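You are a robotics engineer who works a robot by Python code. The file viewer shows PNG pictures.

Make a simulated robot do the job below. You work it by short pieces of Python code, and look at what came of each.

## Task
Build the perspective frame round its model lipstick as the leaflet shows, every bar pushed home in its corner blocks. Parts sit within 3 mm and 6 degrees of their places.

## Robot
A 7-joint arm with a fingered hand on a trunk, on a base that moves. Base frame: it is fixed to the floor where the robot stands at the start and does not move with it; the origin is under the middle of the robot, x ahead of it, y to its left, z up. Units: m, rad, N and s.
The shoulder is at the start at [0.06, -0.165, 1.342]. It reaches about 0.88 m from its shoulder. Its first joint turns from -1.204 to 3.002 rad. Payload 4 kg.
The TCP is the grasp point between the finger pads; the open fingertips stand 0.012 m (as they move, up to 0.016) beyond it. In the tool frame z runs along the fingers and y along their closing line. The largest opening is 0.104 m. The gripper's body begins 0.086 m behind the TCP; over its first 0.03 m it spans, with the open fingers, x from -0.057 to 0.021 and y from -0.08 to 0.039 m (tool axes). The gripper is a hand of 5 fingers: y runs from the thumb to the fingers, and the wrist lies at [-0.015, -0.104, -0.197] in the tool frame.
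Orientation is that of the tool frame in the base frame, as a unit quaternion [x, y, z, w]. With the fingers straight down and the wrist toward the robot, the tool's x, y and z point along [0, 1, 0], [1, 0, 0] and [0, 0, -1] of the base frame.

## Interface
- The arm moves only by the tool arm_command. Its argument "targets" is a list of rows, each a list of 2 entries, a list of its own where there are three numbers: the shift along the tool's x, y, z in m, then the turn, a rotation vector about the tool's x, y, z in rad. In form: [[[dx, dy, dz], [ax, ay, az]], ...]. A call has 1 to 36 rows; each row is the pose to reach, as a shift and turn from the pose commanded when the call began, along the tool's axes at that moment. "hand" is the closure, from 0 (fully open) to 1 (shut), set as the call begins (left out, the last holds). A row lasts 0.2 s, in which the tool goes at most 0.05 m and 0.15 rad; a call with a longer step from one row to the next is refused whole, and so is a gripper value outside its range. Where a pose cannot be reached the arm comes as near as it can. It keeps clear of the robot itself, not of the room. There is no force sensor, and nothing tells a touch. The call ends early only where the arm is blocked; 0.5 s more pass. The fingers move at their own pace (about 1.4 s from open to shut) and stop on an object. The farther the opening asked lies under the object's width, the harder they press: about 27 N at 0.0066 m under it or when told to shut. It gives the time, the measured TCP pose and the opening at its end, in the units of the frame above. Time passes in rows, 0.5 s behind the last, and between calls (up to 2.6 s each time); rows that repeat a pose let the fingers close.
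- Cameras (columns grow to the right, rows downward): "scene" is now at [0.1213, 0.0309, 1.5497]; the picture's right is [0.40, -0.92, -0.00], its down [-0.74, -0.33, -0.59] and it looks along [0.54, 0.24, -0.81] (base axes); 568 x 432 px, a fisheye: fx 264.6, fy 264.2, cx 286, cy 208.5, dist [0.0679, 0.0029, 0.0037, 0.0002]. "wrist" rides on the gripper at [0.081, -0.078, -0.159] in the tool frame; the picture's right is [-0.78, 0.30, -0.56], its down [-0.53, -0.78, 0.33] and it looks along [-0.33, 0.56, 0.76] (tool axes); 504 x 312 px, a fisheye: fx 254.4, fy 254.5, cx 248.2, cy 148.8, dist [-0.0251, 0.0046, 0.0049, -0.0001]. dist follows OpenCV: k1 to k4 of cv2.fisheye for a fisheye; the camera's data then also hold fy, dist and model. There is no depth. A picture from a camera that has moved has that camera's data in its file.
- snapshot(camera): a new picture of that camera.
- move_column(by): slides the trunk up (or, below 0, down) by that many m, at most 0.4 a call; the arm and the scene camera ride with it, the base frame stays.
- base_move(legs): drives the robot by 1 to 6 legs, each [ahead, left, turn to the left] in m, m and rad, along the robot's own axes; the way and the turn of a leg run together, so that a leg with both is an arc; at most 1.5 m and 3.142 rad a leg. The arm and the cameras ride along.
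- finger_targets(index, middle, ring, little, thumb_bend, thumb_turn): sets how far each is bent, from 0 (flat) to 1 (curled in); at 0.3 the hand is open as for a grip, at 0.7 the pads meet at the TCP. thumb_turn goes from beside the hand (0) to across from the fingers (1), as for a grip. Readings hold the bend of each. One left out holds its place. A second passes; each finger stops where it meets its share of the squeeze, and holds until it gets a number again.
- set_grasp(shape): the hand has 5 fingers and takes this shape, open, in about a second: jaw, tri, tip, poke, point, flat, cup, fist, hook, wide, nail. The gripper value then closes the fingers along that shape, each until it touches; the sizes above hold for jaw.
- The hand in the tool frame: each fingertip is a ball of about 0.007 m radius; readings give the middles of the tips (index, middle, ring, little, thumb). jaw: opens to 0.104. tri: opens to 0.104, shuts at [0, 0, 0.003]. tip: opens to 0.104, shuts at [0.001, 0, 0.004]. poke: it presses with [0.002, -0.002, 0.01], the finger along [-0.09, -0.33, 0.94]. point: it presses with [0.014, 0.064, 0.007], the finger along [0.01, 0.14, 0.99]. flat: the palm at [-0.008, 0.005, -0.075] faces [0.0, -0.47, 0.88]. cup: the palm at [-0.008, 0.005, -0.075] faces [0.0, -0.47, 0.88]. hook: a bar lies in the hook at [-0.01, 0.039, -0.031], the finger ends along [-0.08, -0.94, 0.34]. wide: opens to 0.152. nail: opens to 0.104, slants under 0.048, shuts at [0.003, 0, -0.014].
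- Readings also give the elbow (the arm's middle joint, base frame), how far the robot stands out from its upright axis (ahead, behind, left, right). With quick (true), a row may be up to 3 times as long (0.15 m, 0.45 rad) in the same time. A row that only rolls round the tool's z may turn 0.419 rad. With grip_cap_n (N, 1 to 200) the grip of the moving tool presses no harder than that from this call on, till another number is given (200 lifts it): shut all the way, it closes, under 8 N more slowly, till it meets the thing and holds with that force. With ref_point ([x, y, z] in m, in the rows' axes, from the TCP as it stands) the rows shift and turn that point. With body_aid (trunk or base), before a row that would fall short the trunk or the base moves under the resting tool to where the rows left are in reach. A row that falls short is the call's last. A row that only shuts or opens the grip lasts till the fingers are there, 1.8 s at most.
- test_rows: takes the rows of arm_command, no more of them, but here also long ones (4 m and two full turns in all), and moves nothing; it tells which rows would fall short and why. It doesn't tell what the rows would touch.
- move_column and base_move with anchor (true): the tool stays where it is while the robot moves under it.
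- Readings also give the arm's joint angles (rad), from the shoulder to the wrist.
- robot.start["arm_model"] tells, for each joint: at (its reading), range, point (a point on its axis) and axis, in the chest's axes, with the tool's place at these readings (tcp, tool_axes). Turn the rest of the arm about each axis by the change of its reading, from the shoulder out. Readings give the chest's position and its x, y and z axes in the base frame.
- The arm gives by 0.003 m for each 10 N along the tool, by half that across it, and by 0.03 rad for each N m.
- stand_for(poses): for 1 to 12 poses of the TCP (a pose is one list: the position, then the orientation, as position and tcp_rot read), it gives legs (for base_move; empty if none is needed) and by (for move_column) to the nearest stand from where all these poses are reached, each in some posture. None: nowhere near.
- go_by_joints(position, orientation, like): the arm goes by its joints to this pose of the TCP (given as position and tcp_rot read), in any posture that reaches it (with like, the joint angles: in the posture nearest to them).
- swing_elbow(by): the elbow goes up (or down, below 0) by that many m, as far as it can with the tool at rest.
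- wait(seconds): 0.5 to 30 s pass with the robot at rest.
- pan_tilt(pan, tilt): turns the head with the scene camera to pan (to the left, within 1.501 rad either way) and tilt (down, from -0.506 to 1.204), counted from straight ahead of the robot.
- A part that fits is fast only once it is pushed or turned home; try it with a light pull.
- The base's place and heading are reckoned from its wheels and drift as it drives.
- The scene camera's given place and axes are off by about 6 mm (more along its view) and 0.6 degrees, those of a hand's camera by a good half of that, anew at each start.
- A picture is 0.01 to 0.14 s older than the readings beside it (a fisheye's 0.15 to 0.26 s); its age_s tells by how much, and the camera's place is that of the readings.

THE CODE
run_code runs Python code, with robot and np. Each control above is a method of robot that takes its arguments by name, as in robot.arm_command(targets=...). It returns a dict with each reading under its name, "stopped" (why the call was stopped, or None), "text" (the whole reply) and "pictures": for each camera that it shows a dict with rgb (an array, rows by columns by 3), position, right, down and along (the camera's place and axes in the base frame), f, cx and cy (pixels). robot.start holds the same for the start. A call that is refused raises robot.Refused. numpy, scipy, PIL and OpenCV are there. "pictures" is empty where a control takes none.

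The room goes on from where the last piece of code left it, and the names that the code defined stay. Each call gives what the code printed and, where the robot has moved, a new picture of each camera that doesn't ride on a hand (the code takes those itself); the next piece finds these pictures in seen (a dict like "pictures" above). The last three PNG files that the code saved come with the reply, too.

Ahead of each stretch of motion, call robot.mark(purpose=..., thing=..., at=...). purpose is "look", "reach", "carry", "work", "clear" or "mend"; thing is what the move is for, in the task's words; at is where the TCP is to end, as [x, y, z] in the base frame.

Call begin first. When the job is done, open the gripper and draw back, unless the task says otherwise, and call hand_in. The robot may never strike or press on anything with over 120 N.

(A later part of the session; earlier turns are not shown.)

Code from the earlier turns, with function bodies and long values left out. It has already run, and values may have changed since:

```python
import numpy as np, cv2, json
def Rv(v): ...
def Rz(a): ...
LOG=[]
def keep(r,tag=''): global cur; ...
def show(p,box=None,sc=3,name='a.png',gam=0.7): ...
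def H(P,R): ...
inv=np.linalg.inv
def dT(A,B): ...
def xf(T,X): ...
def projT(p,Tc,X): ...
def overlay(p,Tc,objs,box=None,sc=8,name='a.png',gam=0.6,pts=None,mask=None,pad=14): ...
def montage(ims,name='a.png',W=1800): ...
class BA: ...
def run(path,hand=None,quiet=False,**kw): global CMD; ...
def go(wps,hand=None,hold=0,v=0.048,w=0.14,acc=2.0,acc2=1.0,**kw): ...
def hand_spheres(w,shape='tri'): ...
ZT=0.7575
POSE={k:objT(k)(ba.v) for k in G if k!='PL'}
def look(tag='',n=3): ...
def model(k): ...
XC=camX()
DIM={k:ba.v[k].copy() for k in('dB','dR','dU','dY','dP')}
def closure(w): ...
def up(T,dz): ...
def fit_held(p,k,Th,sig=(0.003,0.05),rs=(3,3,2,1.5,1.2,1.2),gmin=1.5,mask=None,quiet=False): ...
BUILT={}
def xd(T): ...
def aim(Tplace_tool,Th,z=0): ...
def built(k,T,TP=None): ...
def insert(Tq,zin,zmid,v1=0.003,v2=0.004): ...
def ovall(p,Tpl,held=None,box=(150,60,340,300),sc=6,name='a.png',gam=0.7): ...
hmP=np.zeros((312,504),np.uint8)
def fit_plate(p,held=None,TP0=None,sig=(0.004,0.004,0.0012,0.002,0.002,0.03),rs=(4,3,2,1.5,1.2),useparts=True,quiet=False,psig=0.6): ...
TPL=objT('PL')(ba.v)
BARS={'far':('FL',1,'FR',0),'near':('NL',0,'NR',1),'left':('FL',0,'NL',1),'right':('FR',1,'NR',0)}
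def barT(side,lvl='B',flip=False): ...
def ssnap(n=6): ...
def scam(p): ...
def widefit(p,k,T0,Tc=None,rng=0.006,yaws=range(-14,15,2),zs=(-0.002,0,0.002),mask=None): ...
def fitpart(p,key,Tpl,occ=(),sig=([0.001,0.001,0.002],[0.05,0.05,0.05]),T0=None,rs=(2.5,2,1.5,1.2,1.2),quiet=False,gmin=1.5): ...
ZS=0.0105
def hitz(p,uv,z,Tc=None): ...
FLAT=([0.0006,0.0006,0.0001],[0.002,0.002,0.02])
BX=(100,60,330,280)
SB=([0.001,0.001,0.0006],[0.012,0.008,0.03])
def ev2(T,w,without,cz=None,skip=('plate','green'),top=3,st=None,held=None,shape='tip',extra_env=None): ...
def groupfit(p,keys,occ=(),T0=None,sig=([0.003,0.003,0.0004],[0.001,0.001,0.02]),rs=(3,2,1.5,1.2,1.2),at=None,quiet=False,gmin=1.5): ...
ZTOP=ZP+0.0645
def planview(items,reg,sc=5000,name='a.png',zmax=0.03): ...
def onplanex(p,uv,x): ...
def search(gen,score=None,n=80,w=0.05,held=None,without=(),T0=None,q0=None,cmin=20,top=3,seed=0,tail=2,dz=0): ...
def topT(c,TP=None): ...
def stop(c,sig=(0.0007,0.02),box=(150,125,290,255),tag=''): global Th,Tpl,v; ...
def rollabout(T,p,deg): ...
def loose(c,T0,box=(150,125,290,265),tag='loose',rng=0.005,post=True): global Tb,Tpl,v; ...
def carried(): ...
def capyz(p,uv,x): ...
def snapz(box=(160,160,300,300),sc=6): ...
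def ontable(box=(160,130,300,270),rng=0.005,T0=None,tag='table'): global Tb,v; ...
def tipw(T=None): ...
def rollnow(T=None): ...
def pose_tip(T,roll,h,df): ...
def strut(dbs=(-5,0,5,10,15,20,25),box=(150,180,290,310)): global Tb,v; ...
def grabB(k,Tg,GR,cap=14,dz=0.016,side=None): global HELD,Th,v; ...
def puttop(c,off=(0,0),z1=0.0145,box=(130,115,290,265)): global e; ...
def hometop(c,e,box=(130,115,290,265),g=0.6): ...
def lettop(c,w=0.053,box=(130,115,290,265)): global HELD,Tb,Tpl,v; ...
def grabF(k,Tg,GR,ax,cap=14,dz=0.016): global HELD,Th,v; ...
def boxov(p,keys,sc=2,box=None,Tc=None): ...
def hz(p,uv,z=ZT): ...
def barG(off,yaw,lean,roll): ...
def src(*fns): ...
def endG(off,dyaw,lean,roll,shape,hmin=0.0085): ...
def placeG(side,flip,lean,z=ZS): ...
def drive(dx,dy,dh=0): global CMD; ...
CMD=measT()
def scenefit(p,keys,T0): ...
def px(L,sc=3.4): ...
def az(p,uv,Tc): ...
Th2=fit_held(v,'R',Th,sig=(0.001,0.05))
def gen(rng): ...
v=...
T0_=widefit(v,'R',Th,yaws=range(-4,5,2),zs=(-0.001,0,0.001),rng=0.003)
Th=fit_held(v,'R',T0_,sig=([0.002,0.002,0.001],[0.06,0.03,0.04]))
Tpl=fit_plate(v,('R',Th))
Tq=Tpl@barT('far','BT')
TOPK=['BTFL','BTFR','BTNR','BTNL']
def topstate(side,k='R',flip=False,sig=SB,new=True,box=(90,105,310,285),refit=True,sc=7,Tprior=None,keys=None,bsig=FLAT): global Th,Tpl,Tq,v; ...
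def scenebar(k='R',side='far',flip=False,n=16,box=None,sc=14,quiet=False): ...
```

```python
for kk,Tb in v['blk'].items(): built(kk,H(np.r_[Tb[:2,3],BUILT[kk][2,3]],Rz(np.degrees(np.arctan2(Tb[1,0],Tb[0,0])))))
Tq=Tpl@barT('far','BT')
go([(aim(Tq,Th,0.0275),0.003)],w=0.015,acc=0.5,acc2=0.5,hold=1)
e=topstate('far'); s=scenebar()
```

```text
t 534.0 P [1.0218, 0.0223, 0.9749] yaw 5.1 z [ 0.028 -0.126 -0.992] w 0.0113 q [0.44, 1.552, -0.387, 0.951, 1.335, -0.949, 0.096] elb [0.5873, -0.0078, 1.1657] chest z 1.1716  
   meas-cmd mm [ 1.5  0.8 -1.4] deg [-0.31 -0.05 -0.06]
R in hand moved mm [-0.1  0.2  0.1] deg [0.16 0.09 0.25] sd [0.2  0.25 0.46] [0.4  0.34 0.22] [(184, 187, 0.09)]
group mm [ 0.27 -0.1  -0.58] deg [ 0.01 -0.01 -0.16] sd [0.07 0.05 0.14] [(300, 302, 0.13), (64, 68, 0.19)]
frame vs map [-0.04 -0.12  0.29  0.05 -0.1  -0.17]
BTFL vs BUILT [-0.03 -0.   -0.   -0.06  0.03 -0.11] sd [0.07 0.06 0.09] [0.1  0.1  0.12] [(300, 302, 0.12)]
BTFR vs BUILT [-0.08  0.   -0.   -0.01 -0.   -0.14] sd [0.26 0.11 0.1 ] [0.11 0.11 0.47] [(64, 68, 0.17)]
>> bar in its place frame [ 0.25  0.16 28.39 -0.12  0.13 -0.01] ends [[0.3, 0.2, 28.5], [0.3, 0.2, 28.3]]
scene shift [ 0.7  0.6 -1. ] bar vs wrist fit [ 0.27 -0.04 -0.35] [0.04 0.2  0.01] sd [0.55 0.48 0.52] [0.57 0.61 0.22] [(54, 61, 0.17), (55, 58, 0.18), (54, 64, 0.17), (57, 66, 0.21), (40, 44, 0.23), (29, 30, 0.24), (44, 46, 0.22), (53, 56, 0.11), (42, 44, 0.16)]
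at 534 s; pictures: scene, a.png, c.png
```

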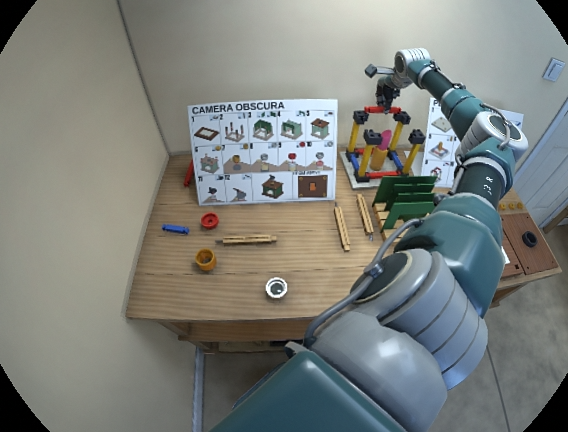

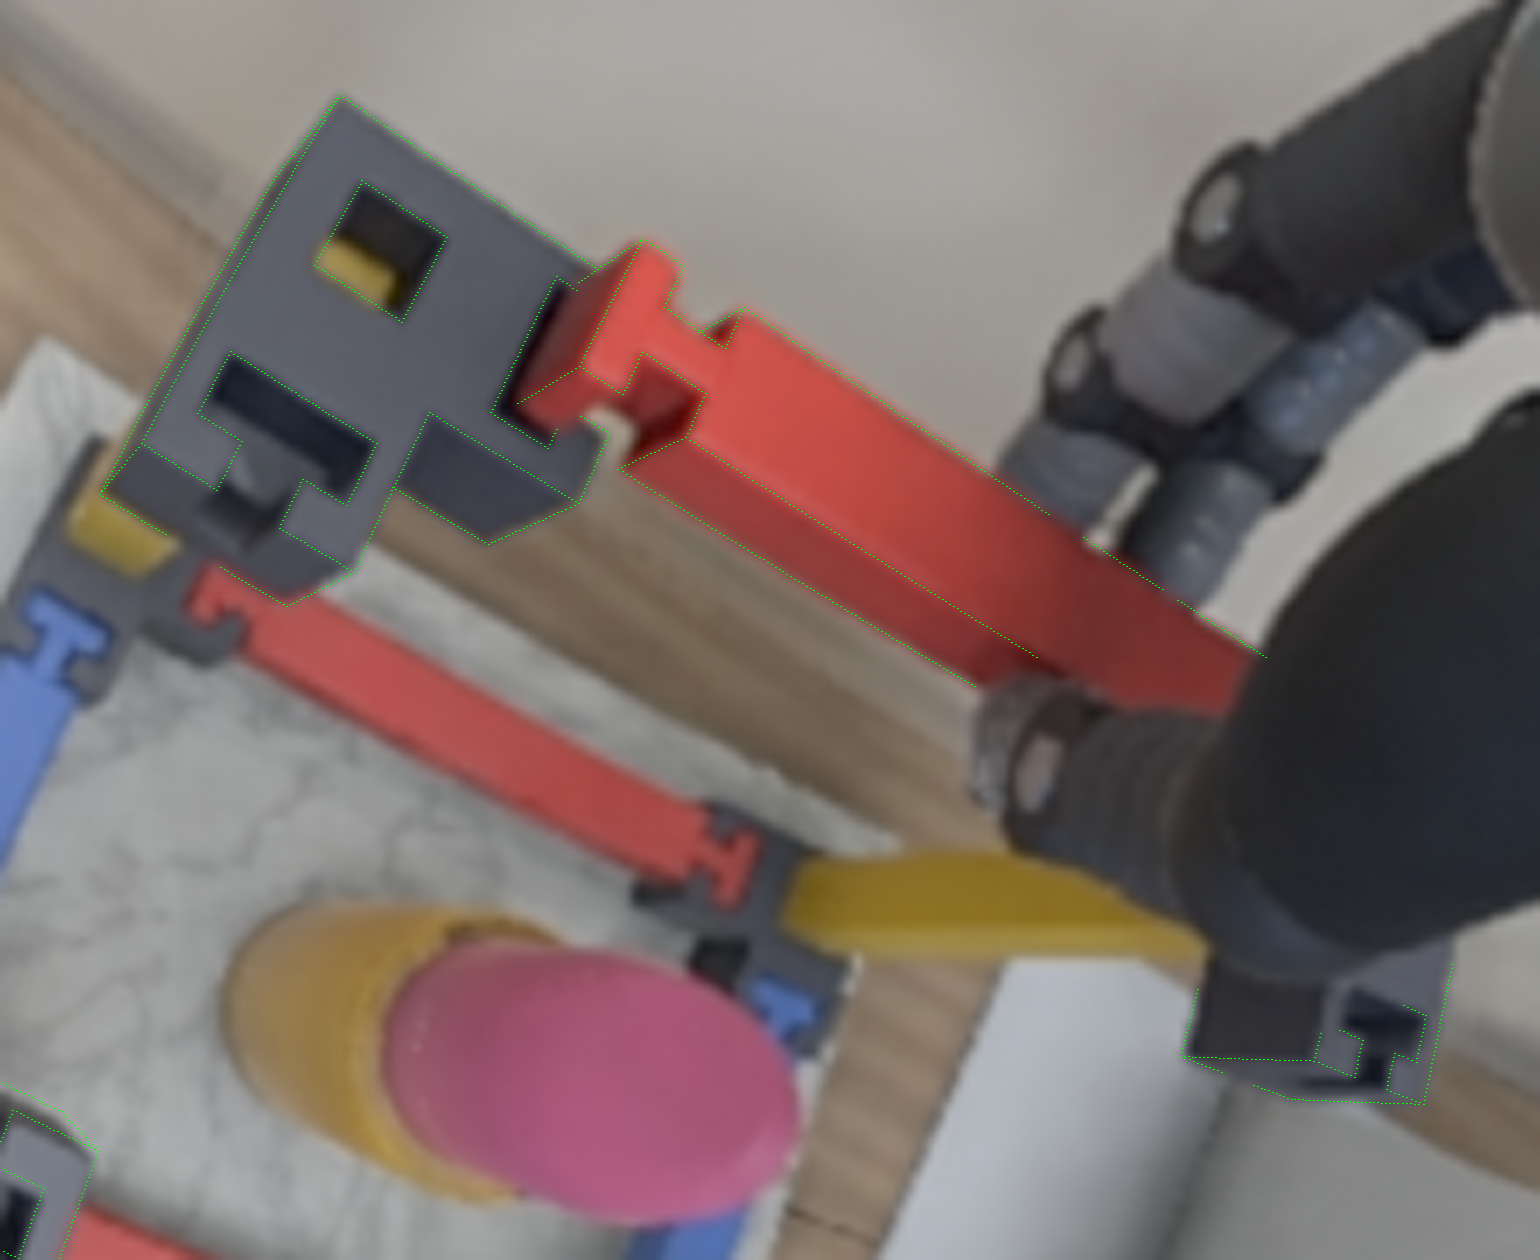

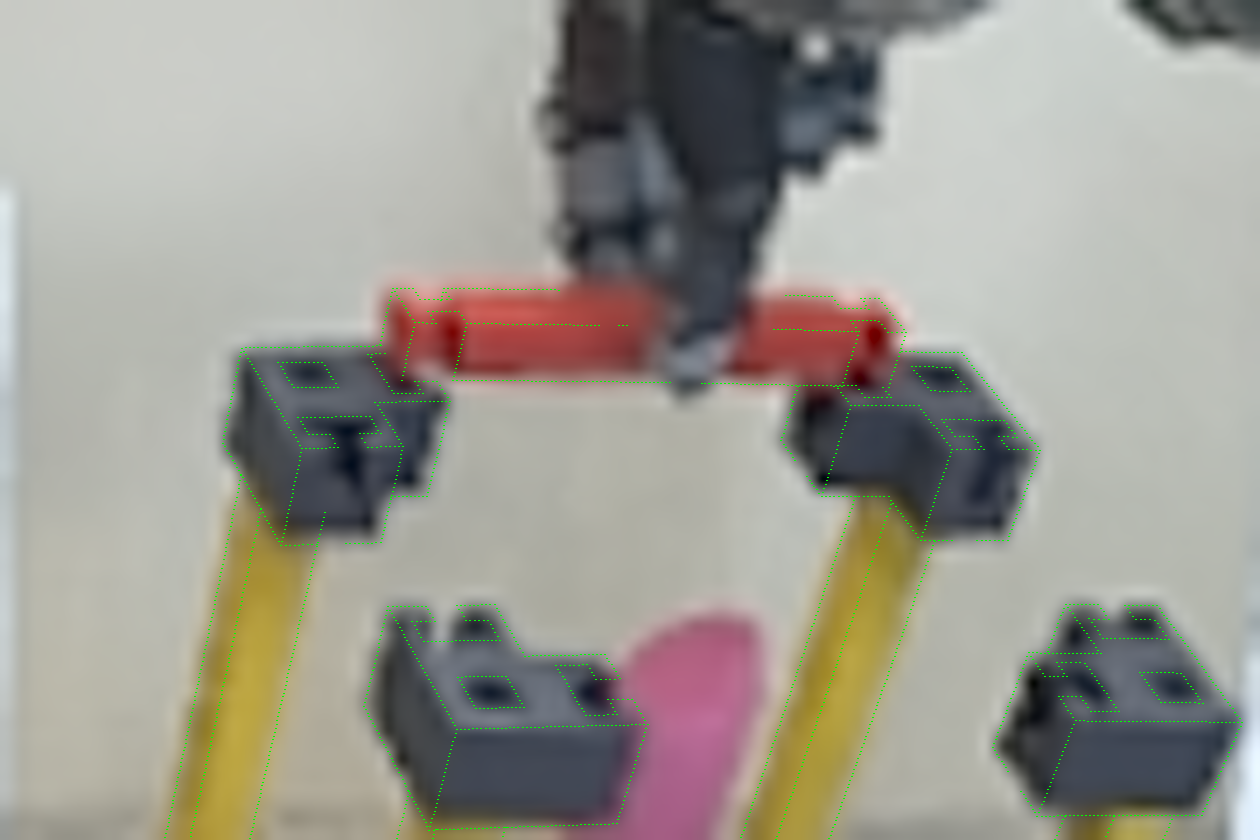

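```python
Ta=Tq@H([0.2*e[0]/1000-0.0001,0.2*e[1]/1000,0],np.eye(3))
insert(Ta,0.0268,0.0228,v1=0.002,v2=0.002)
e=topstate('far'); s=scenebar()
```

```text
t 535.1 P [1.02, 0.0236, 0.9711] yaw 5.1 z [ 0.028 -0.126 -0.992] w 0.0114 q [0.415, 1.564, -0.403, 0.962, 1.361, -0.925, 0.11] elb [0.5866, -0.0122, 1.1715] chest z 1.1716  
   meas-cmd mm [-0.1  1.7  0.4] deg [-0.2   0.09 -0.07]
R in hand moved mm [-0.2  0.1 -0.1] deg [ 0.86 -0.16 -0.22] sd [0.22 0.25 0.46] [0.41 0.37 0.23] [(186, 190, 0.12)]
group mm [ 0.2  -0.07 -0.48] deg [ 0.02 -0.01 -0.29] sd [0.07 0.05 0.14] [(310, 314, 0.13), (64, 68, 0.19)]
frame vs map [ 0.04  0.2   0.68  0.01 -0.12 -0.31]
BTFL vs BUILT [-0.02 -0.02 -0.01 -0.04  0.03  0.08] sd [0.07 0.05 0.09] [0.1  0.1  0.12] [(309, 314, 0.12)]
BTFR vs BUILT [ 0.18  0.06 -0.01 -0.01  0.    0.46] sd [0.26 0.11 0.1 ] [0.11 0.11 0.45] [(65, 69, 0.16)]
>> bar in its place frame [-0.58 -0.46 23.73  0.71 -0.03 -0.08] ends [[-0.6, -0.4, 23.7], [-0.6, -0.5, 23.8]]
scene shift [ 0.8  0.1 -1.5] bar vs wrist fit [-0.   -0.01 -0.4 ] [0.1  0.22 0.01] sd [0.55 0.48 0.53] [0.57 0.63 0.22] [(55, 61, 0.18), (55, 58, 0.18), (54, 64, 0.18), (60, 66, 0.26), (39, 44, 0.27), (26, 28, 0.2), (44, 46, 0.24), (53, 56, 0.13), (44, 45, 0.23)]
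at 535 s; pictures: scene, a.png, c.png
```

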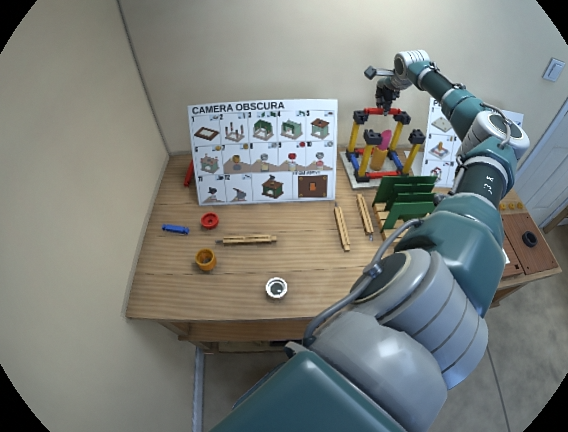

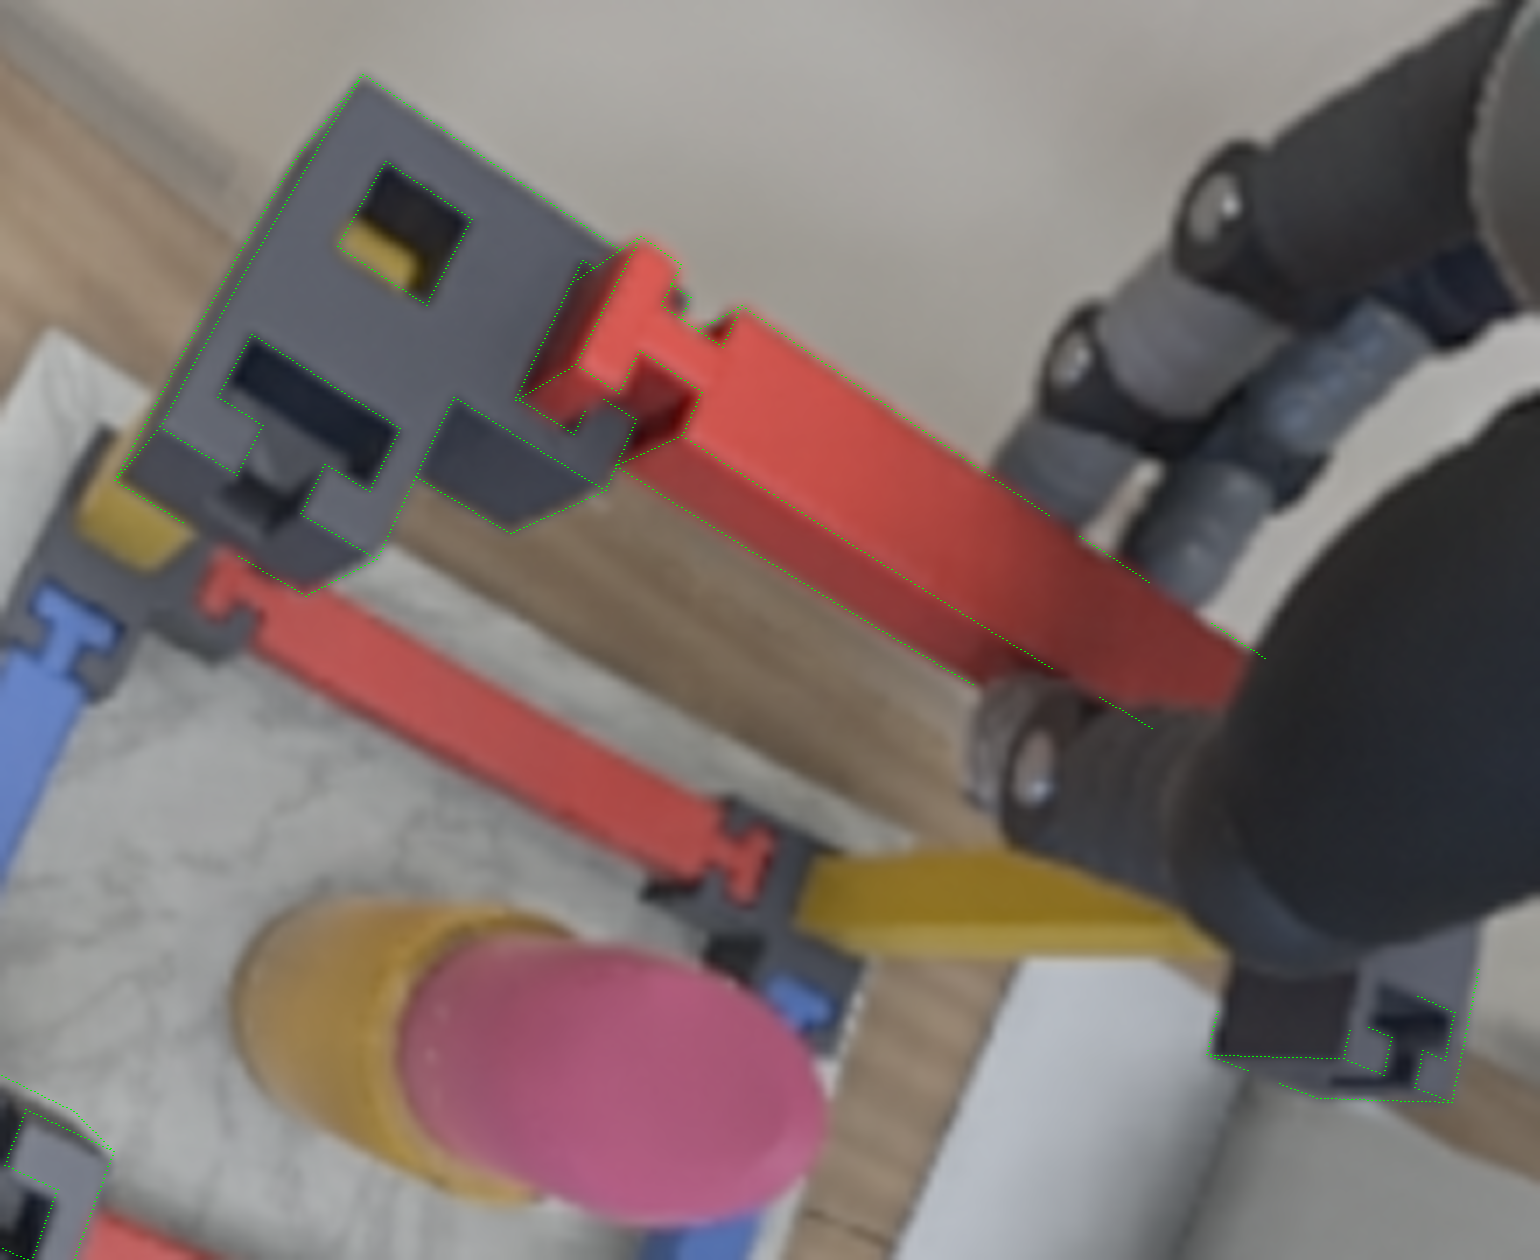

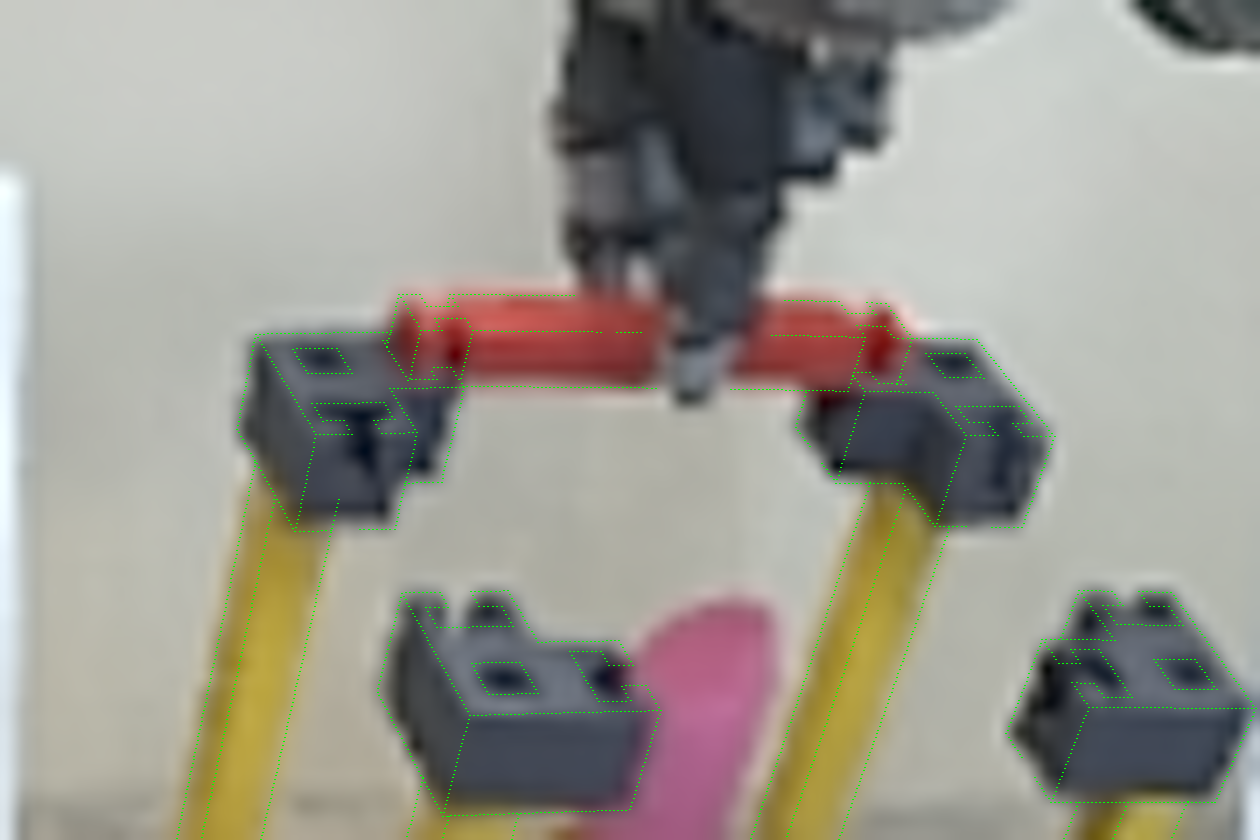

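```python
robot.mark(purpose='work',thing='red bar',at=[1.02,0.0235,0.957])
Ta=Tq@H([0.4*e[0]/1000,0.4*e[1]/1000,0],np.eye(3))
go([(aim(Ta,Th,0.017),0.004),(aim(Ta,Th,ZS-0.001),0.003)],w=0.02,acc=1,acc2=0.5,hold=1)
e=topstate('far'); s=scenebar()
```

```text
t 537.0 P [1.0219, 0.0219, 0.9583] yaw 5.1 z [ 0.021 -0.125 -0.992] w 0.0116 q [0.421, 1.529, -0.396, 0.935, 1.339, -0.92, 0.094] elb [0.5899, -0.0049, 1.1571] chest z 1.1717  
   meas-cmd mm [1.2 0.2 1.8] deg [-0.08 -0.21 -0.18]
R in hand moved mm [0.5 0.  0.3] deg [-0.52  0.15 -0.1 ] sd [0.25 0.25 0.47] [0.42 0.4  0.25] [(176, 192, 0.12)]
group mm [ 0.44 -0.22  0.24] deg [0.07 0.   0.17] sd [0.1  0.08 0.17] [(198, 364, 0.55), (85, 90, 0.32)]
frame vs map [-0.14 -1.45  1.05  0.02 -0.17  0.19]
BTFL vs BUILT [-0.47  0.42  0.02 -0.06  0.01  0.3 ] sd [0.13 0.07 0.1 ] [0.11 0.11 0.18] [(228, 364, 0.47)]
BTFR vs BUILT [-0.05  0.03  0.01  0.01  0.04 -1.38] sd [0.26 0.1  0.1 ] [0.11 0.11 0.44] [(84, 89, 0.27)]
>> bar in its place frame [ 0.02  1.2   9.76 -0.2   0.17 -0.72] ends [[0.0, 1.9, 9.9], [0.0, 0.5, 9.6]]
scene shift [ 0.5  1.9 -1. ] bar vs wrist fit [ 0.05 -0.03 -0.44] [ 0.09 -0.44 -0.  ] sd [0.66 0.48 0.52] [0.57 0.61 0.23] [(56, 61, 0.18), (55, 58, 0.18), (60, 64, 0.19), (58, 66, 0.18), (42, 46, 0.27), (29, 32, 0.16), (44, 46, 0.21), (53, 56, 0.13), (38, 39, 0.13)]
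at 537 s; pictures: scene, a.png, c.png
```

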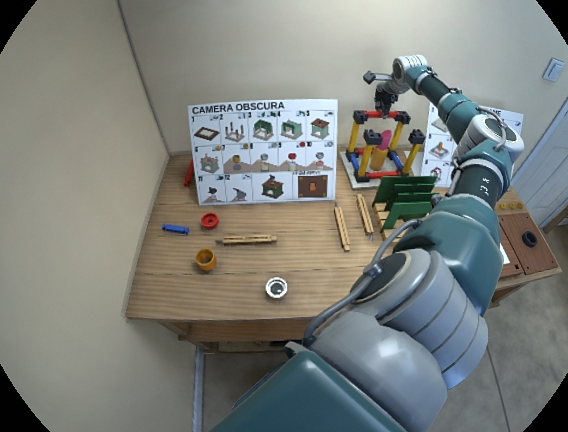

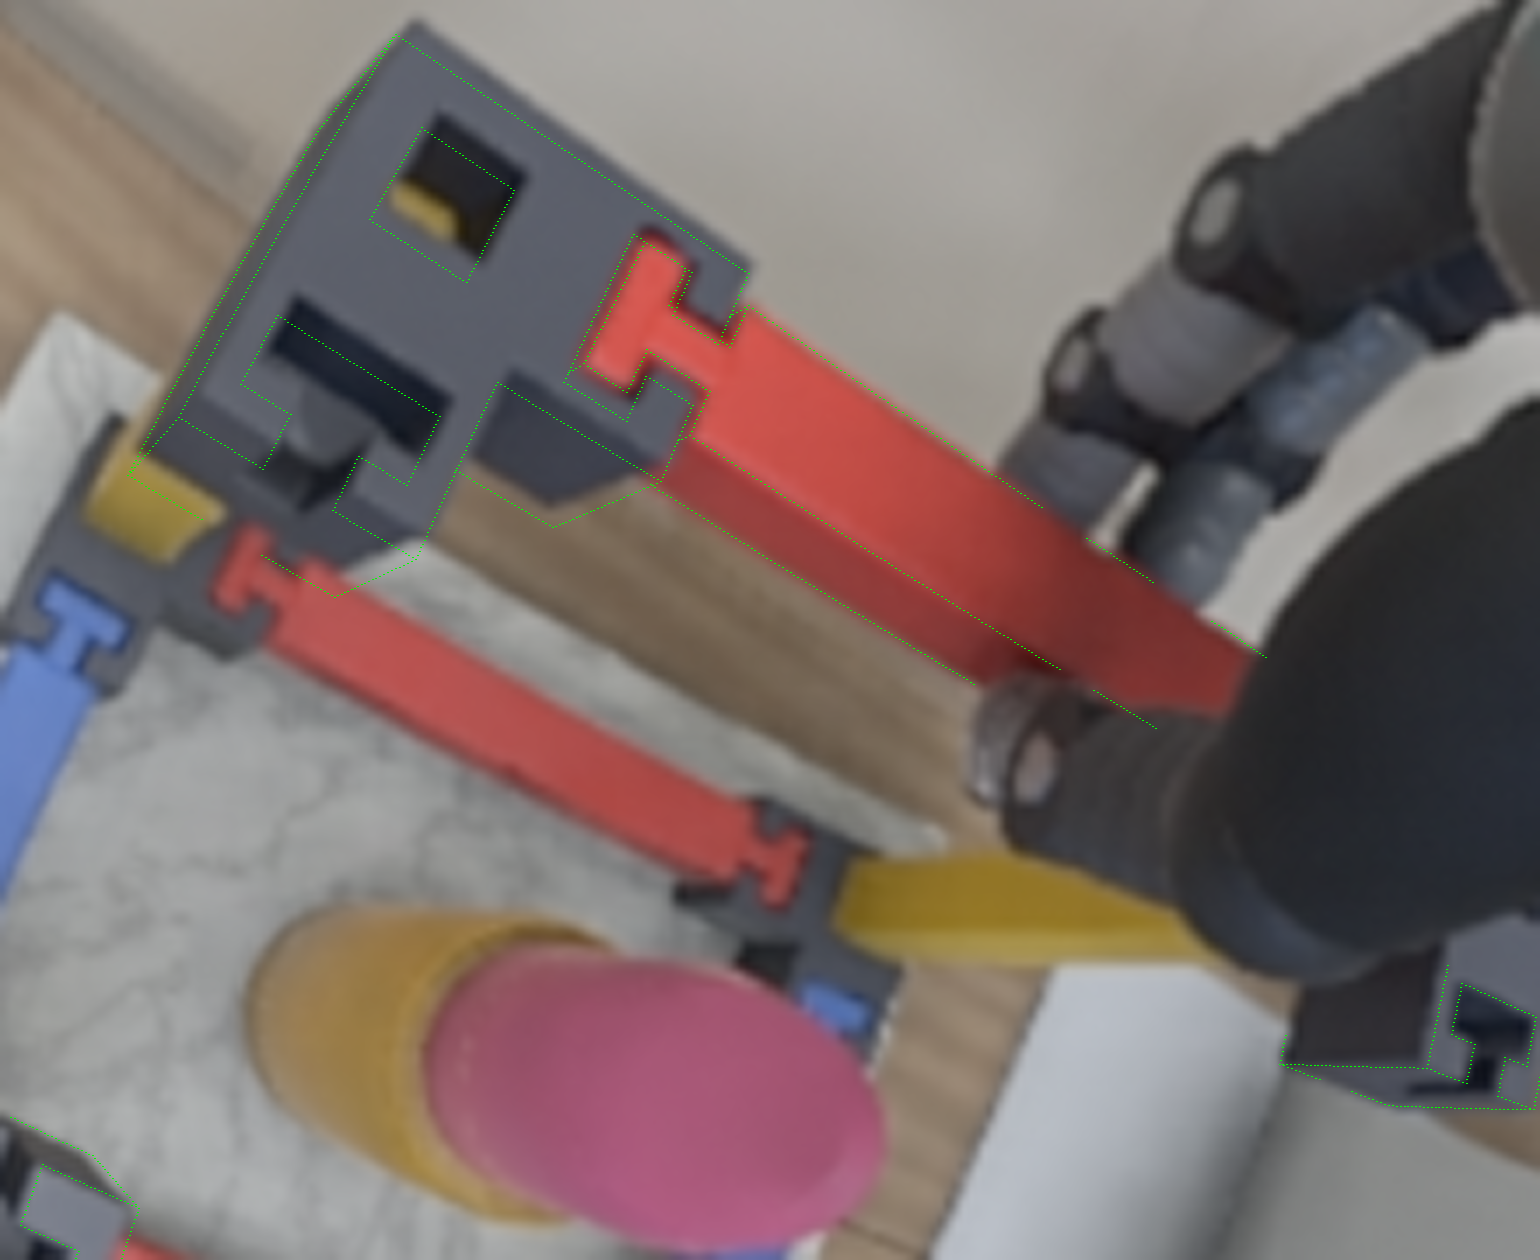

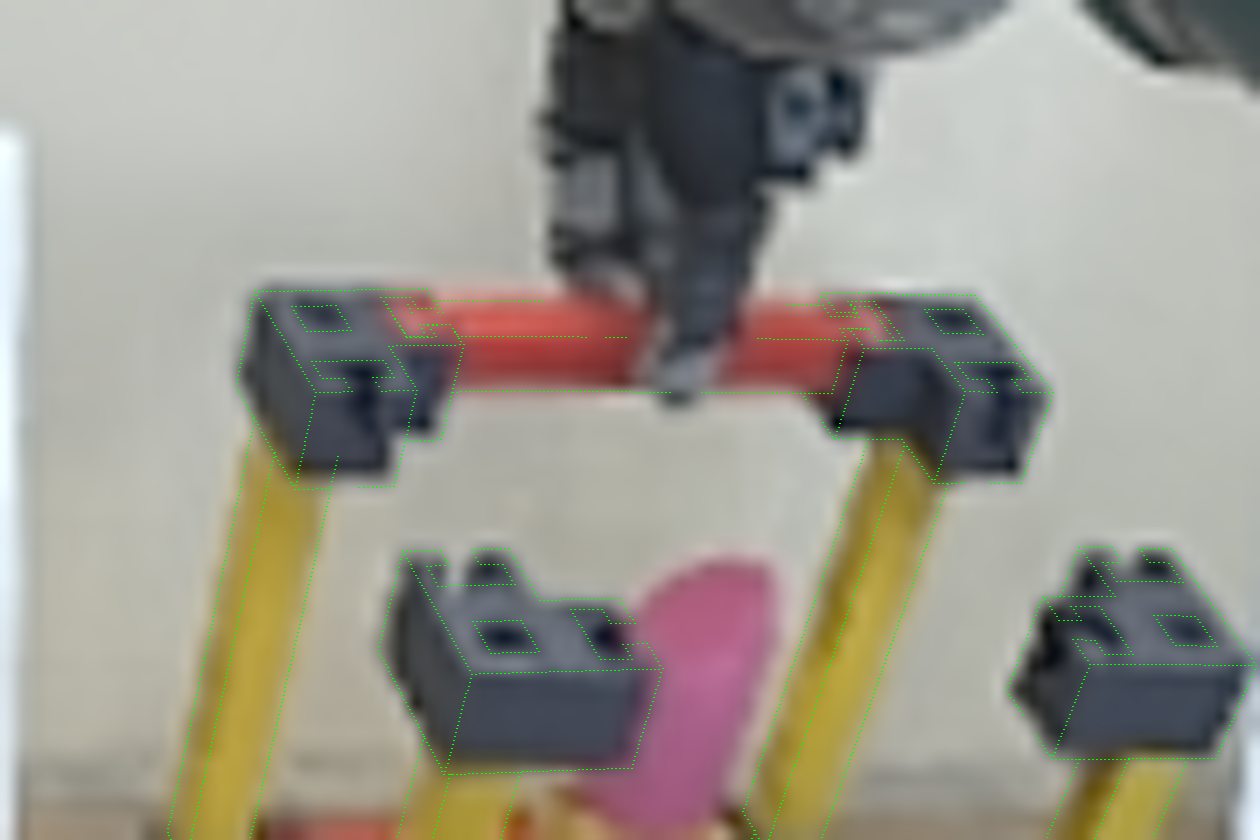

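```python
robot.mark(purpose='clear',thing='red bar',at=[1.021,0.022,0.97])
run([up(CMD,0.0012),up(CMD,0.003),up(CMD,0.009),up(CMD,0.014),up(CMD,0.014)],hand=closure(0.030))
HELD=None
v=look('after top far',n=6); built('RTfar',barT('far','BT')@H([0,0,ZS],np.eye(3)))
def topcheck(keys,box=(60,105,320,312),sc=6):
    global Tpl
    Tp0=fit_plate(v,None,quiet=True); Tpl=Tp0; print('frame vs map',dT(v['T']@Tpl,TPL).round(2)); out={}
    for kk in keys:
        try: Tb=fitpart(v,kk,Tpl,[],sig=([0.0015,0.0015,0.001],[0.02,0.02,0.03]),rs=(3,2.5,2,1.5,1.2,1.2)); out[kk]=inv(Tpl)@Tb
        except Exception as ex: print(kk,'no fit',ex)
    overlay(v,XC,[(Tpl@out.get(kk,T),*model(kk)) for kk,T in BUILT.items() if kk[1]=='T'],box=box,sc=sc,name='a.png',gam=0.7,mask=hmP); return out
out=topcheck(['BTFL','BTFR','RTfar','BTNL'])
s=ssnap(12); show(s,box=(335,85,445,195),sc=10,name='c.png')
```

```text
t 538.3 P [1.0237, 0.0212, 0.9697] yaw 5.2 z [ 0.023 -0.126 -0.992] w 0.0295 q [0.454, 1.529, -0.379, 0.934, 1.316, -0.958, 0.082] elb [0.5897, -0.0044, 1.1607] chest z 1.1716  
   meas-cmd mm [ 3.  -0.5 -0.8] deg [-0.16 -0.29 -0.01]
frame vs map [-0.32 -1.54  1.1   0.02  0.04 -0.09]
BTFL vs BUILT [-0.66 -0.11 -0.2  -2.1   0.21  0.01] sd [0.12 0.09 0.25] [0.2  0.19 0.12] [(332, 338, 0.14)]
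BTFR vs BUILT [-0.23  0.01 -0.34 -0.17  0.7  -1.25] sd [0.79 0.23 0.67] [0.43 0.67 0.5 ] [(71, 72, 0.12)]
RTfar vs BUILT [ 0.21  0.4  -0.48  0.39 -0.19  0.11] sd [0.43 0.34 0.7 ] [0.54 0.81 0.39] [(189, 196, 0.1)]
BTNL vs BUILT [-0.12 -0.78 -0.71  0.2   0.23 -0.06] sd [0.08 0.08 0.43] [0.19 0.21 0.14] [(230, 231, 0.11)]
at 538 s; pictures: scene, a.png, c.png
```

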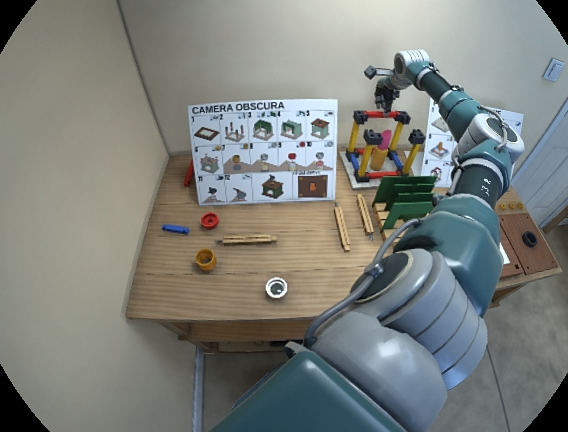

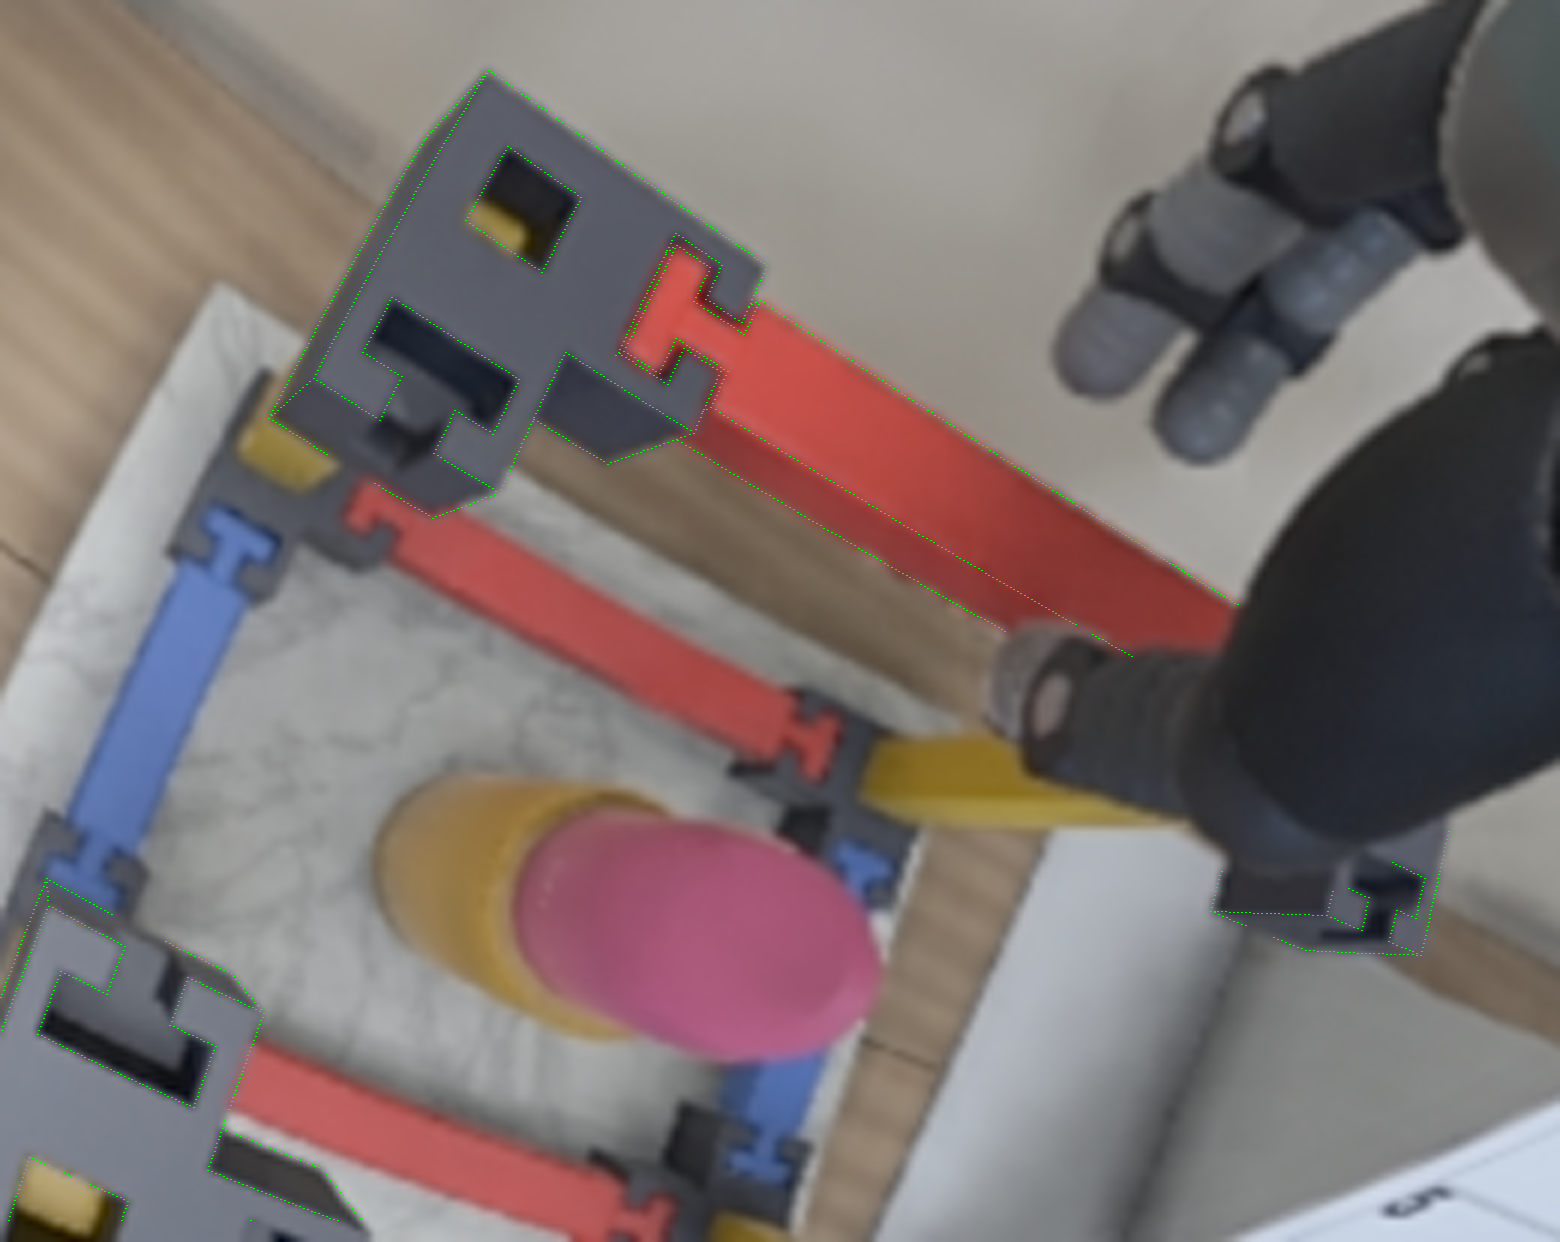

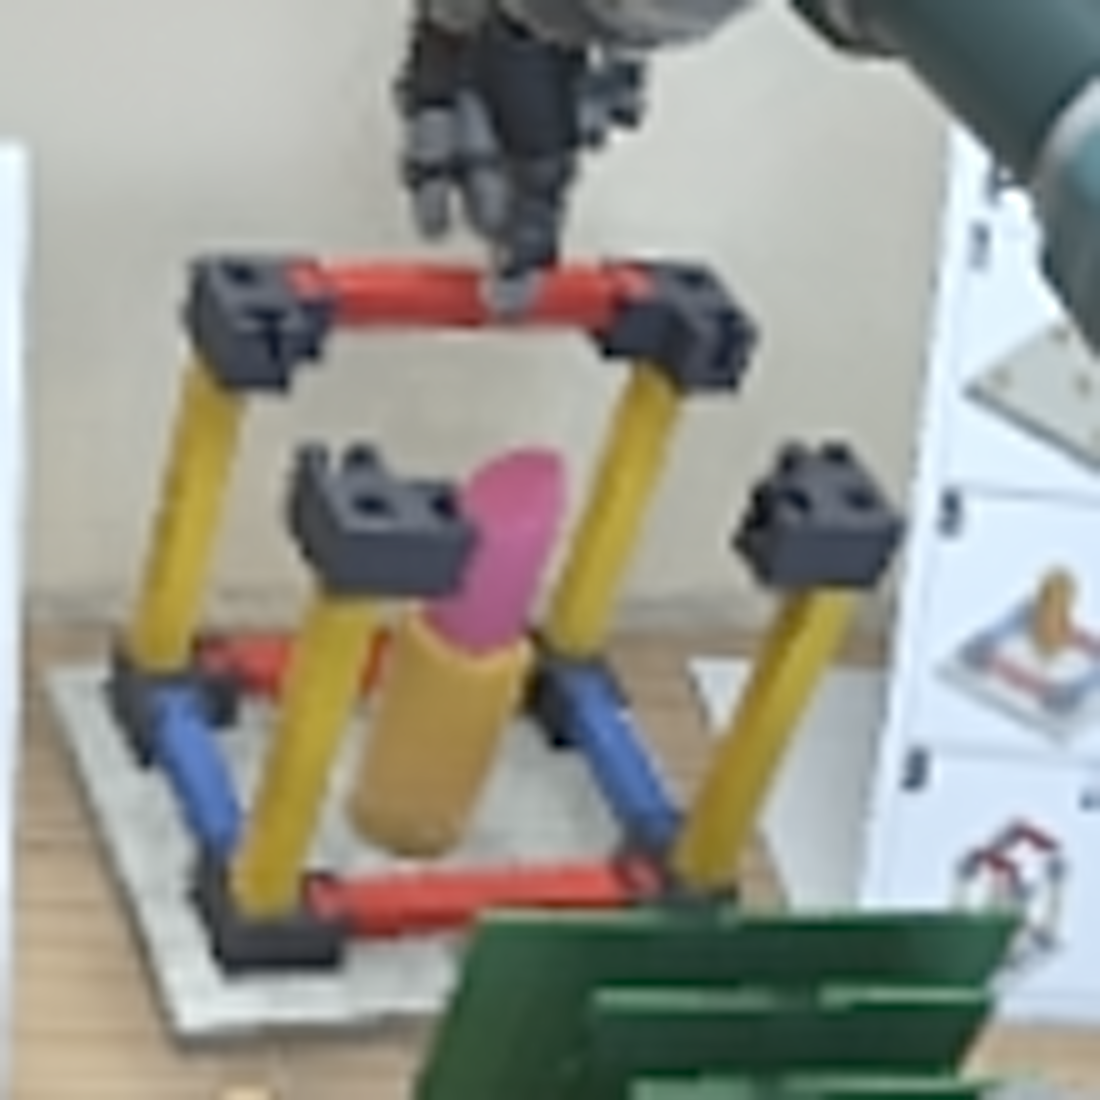

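```python
for kk in ('BTFL','BTFR','RTfar'): built(kk,out[kk])
pp=[l['p'] for l in LOG if l['tag']=='pre R3']
montage([show(p_,box=(60,200,360,312),sc=5.5,name=None) for p_ in pp],name='a.png')
print(hitz(pp[0],px([(195,588),(300,603),(440,620)],2),ZT,pp[0]['T']@XC).round(4))
print(hitz(pp[1],px([(305,598),(400,610),(470,620)],2),ZT,pp[1]['T']@XC).round(4))
for shape,lean,dyaw,roll in [('tri',28,-15,-1),('tri',30,-18,0),('tip',40,-12,2),('tip',42,-15,3),('tip',38,-16,4),('tip',45,-14,3)]:
    G,X_=endG(-0.038,dyaw,lean,roll,shape); print(shape,lean,dyaw,roll,'h',X_[:,2],'x',X_[:,0],ev2(POSE['R4']@G,0.026,('R4',),shape=shape,skip=('table',),top=4))
```

```text
[[0.7902 0.5934 0.7578]
 [0.831  0.599  0.7578]
 [0.9121 0.6044 0.7578]]
[[0.7893 0.5927 0.7578]
 [0.8259 0.5977 0.7578]
 [0.8589 0.5996 0.7578]]
tri 28 -15 -1 h [ 8.5 16.8 13.5] x [-41.5 -27.5 -41.5] ('yaw 77 err 0/0 marg 0.59', [0.8, 0.2, -0.2, 0.9, 0.3, -0.8, -0.7], [(-4, 'CO', 'wrist'), (6, 'COp1', 'thumb'), (9, 'COp0', 'thumb'), (14, 'COp2', 'palm')])
tri 30 -18 0 h [ 8.5 17.3 14.2] x [-40.4 -26.9 -42.4] ('yaw 73 err 0/0 marg 0.77', [0.9, 0.4, -0.7, 0.9, 0.4, -0.8, -0.3], [(4, 'CO', 'wrist'), (10, 'COp1', 'thumb'), (11, 'COp0', 'thumb'), (17, 'COp2', 'tip')])
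tip 40 -12 2 h [ 8.5 11.3] x [-35.1 -40.9] ('yaw 78 err 0/0 marg 0.79', [0.9, 0.4, -0.8, 0.9, 0.3, -0.7, -0.3], [(10, 'COp0', 'thumb'), (11, 'COp1', 'thumb'), (12, 'CO', 'wrist'), (16, 'COp2', 'tip')])
tip 42 -15 3 h [ 8.5 11.7] x [-34.2 -41.8] ('yaw 74 err 0/0 marg 0.55', [0.7, 0.2, -0.3, 0.9, -0.1, -0.8, -0.5], [(13, 'COp0', 'thumb'), (14, 'COp1', 'thumb'), (18, 'CO', 'thumb'), (19, 'COp2', 'tip')])
tip 38 -16 4 h [ 8.5 12.1] x [-33.9 -42.1] ('yaw 73 err 0/0 marg 0.81', [1.0, 0.4, -1.1, 0.9, 0.4, -0.8, -0.0], [(14, 'COp0', 'tip'), (15, 'COp1', 'tip'), (17, 'CO', 'wrist'), (20, 'COp2', 'tip')])
tip 45 -14 3 h [ 8.5 11.7] x [-34.3 -41.7] ('yaw 75 err 0/0 marg 0.69', [0.8, 0.3, -0.6, 0.9, -0.0, -0.8, -0.3], [(13, 'COp0', 'thumb'), (14, 'COp1', 'thumb'), (18, 'CO', 'thumb'), (19, 'COp2', 'tip')])
at 538 s; pictures: a.png
```

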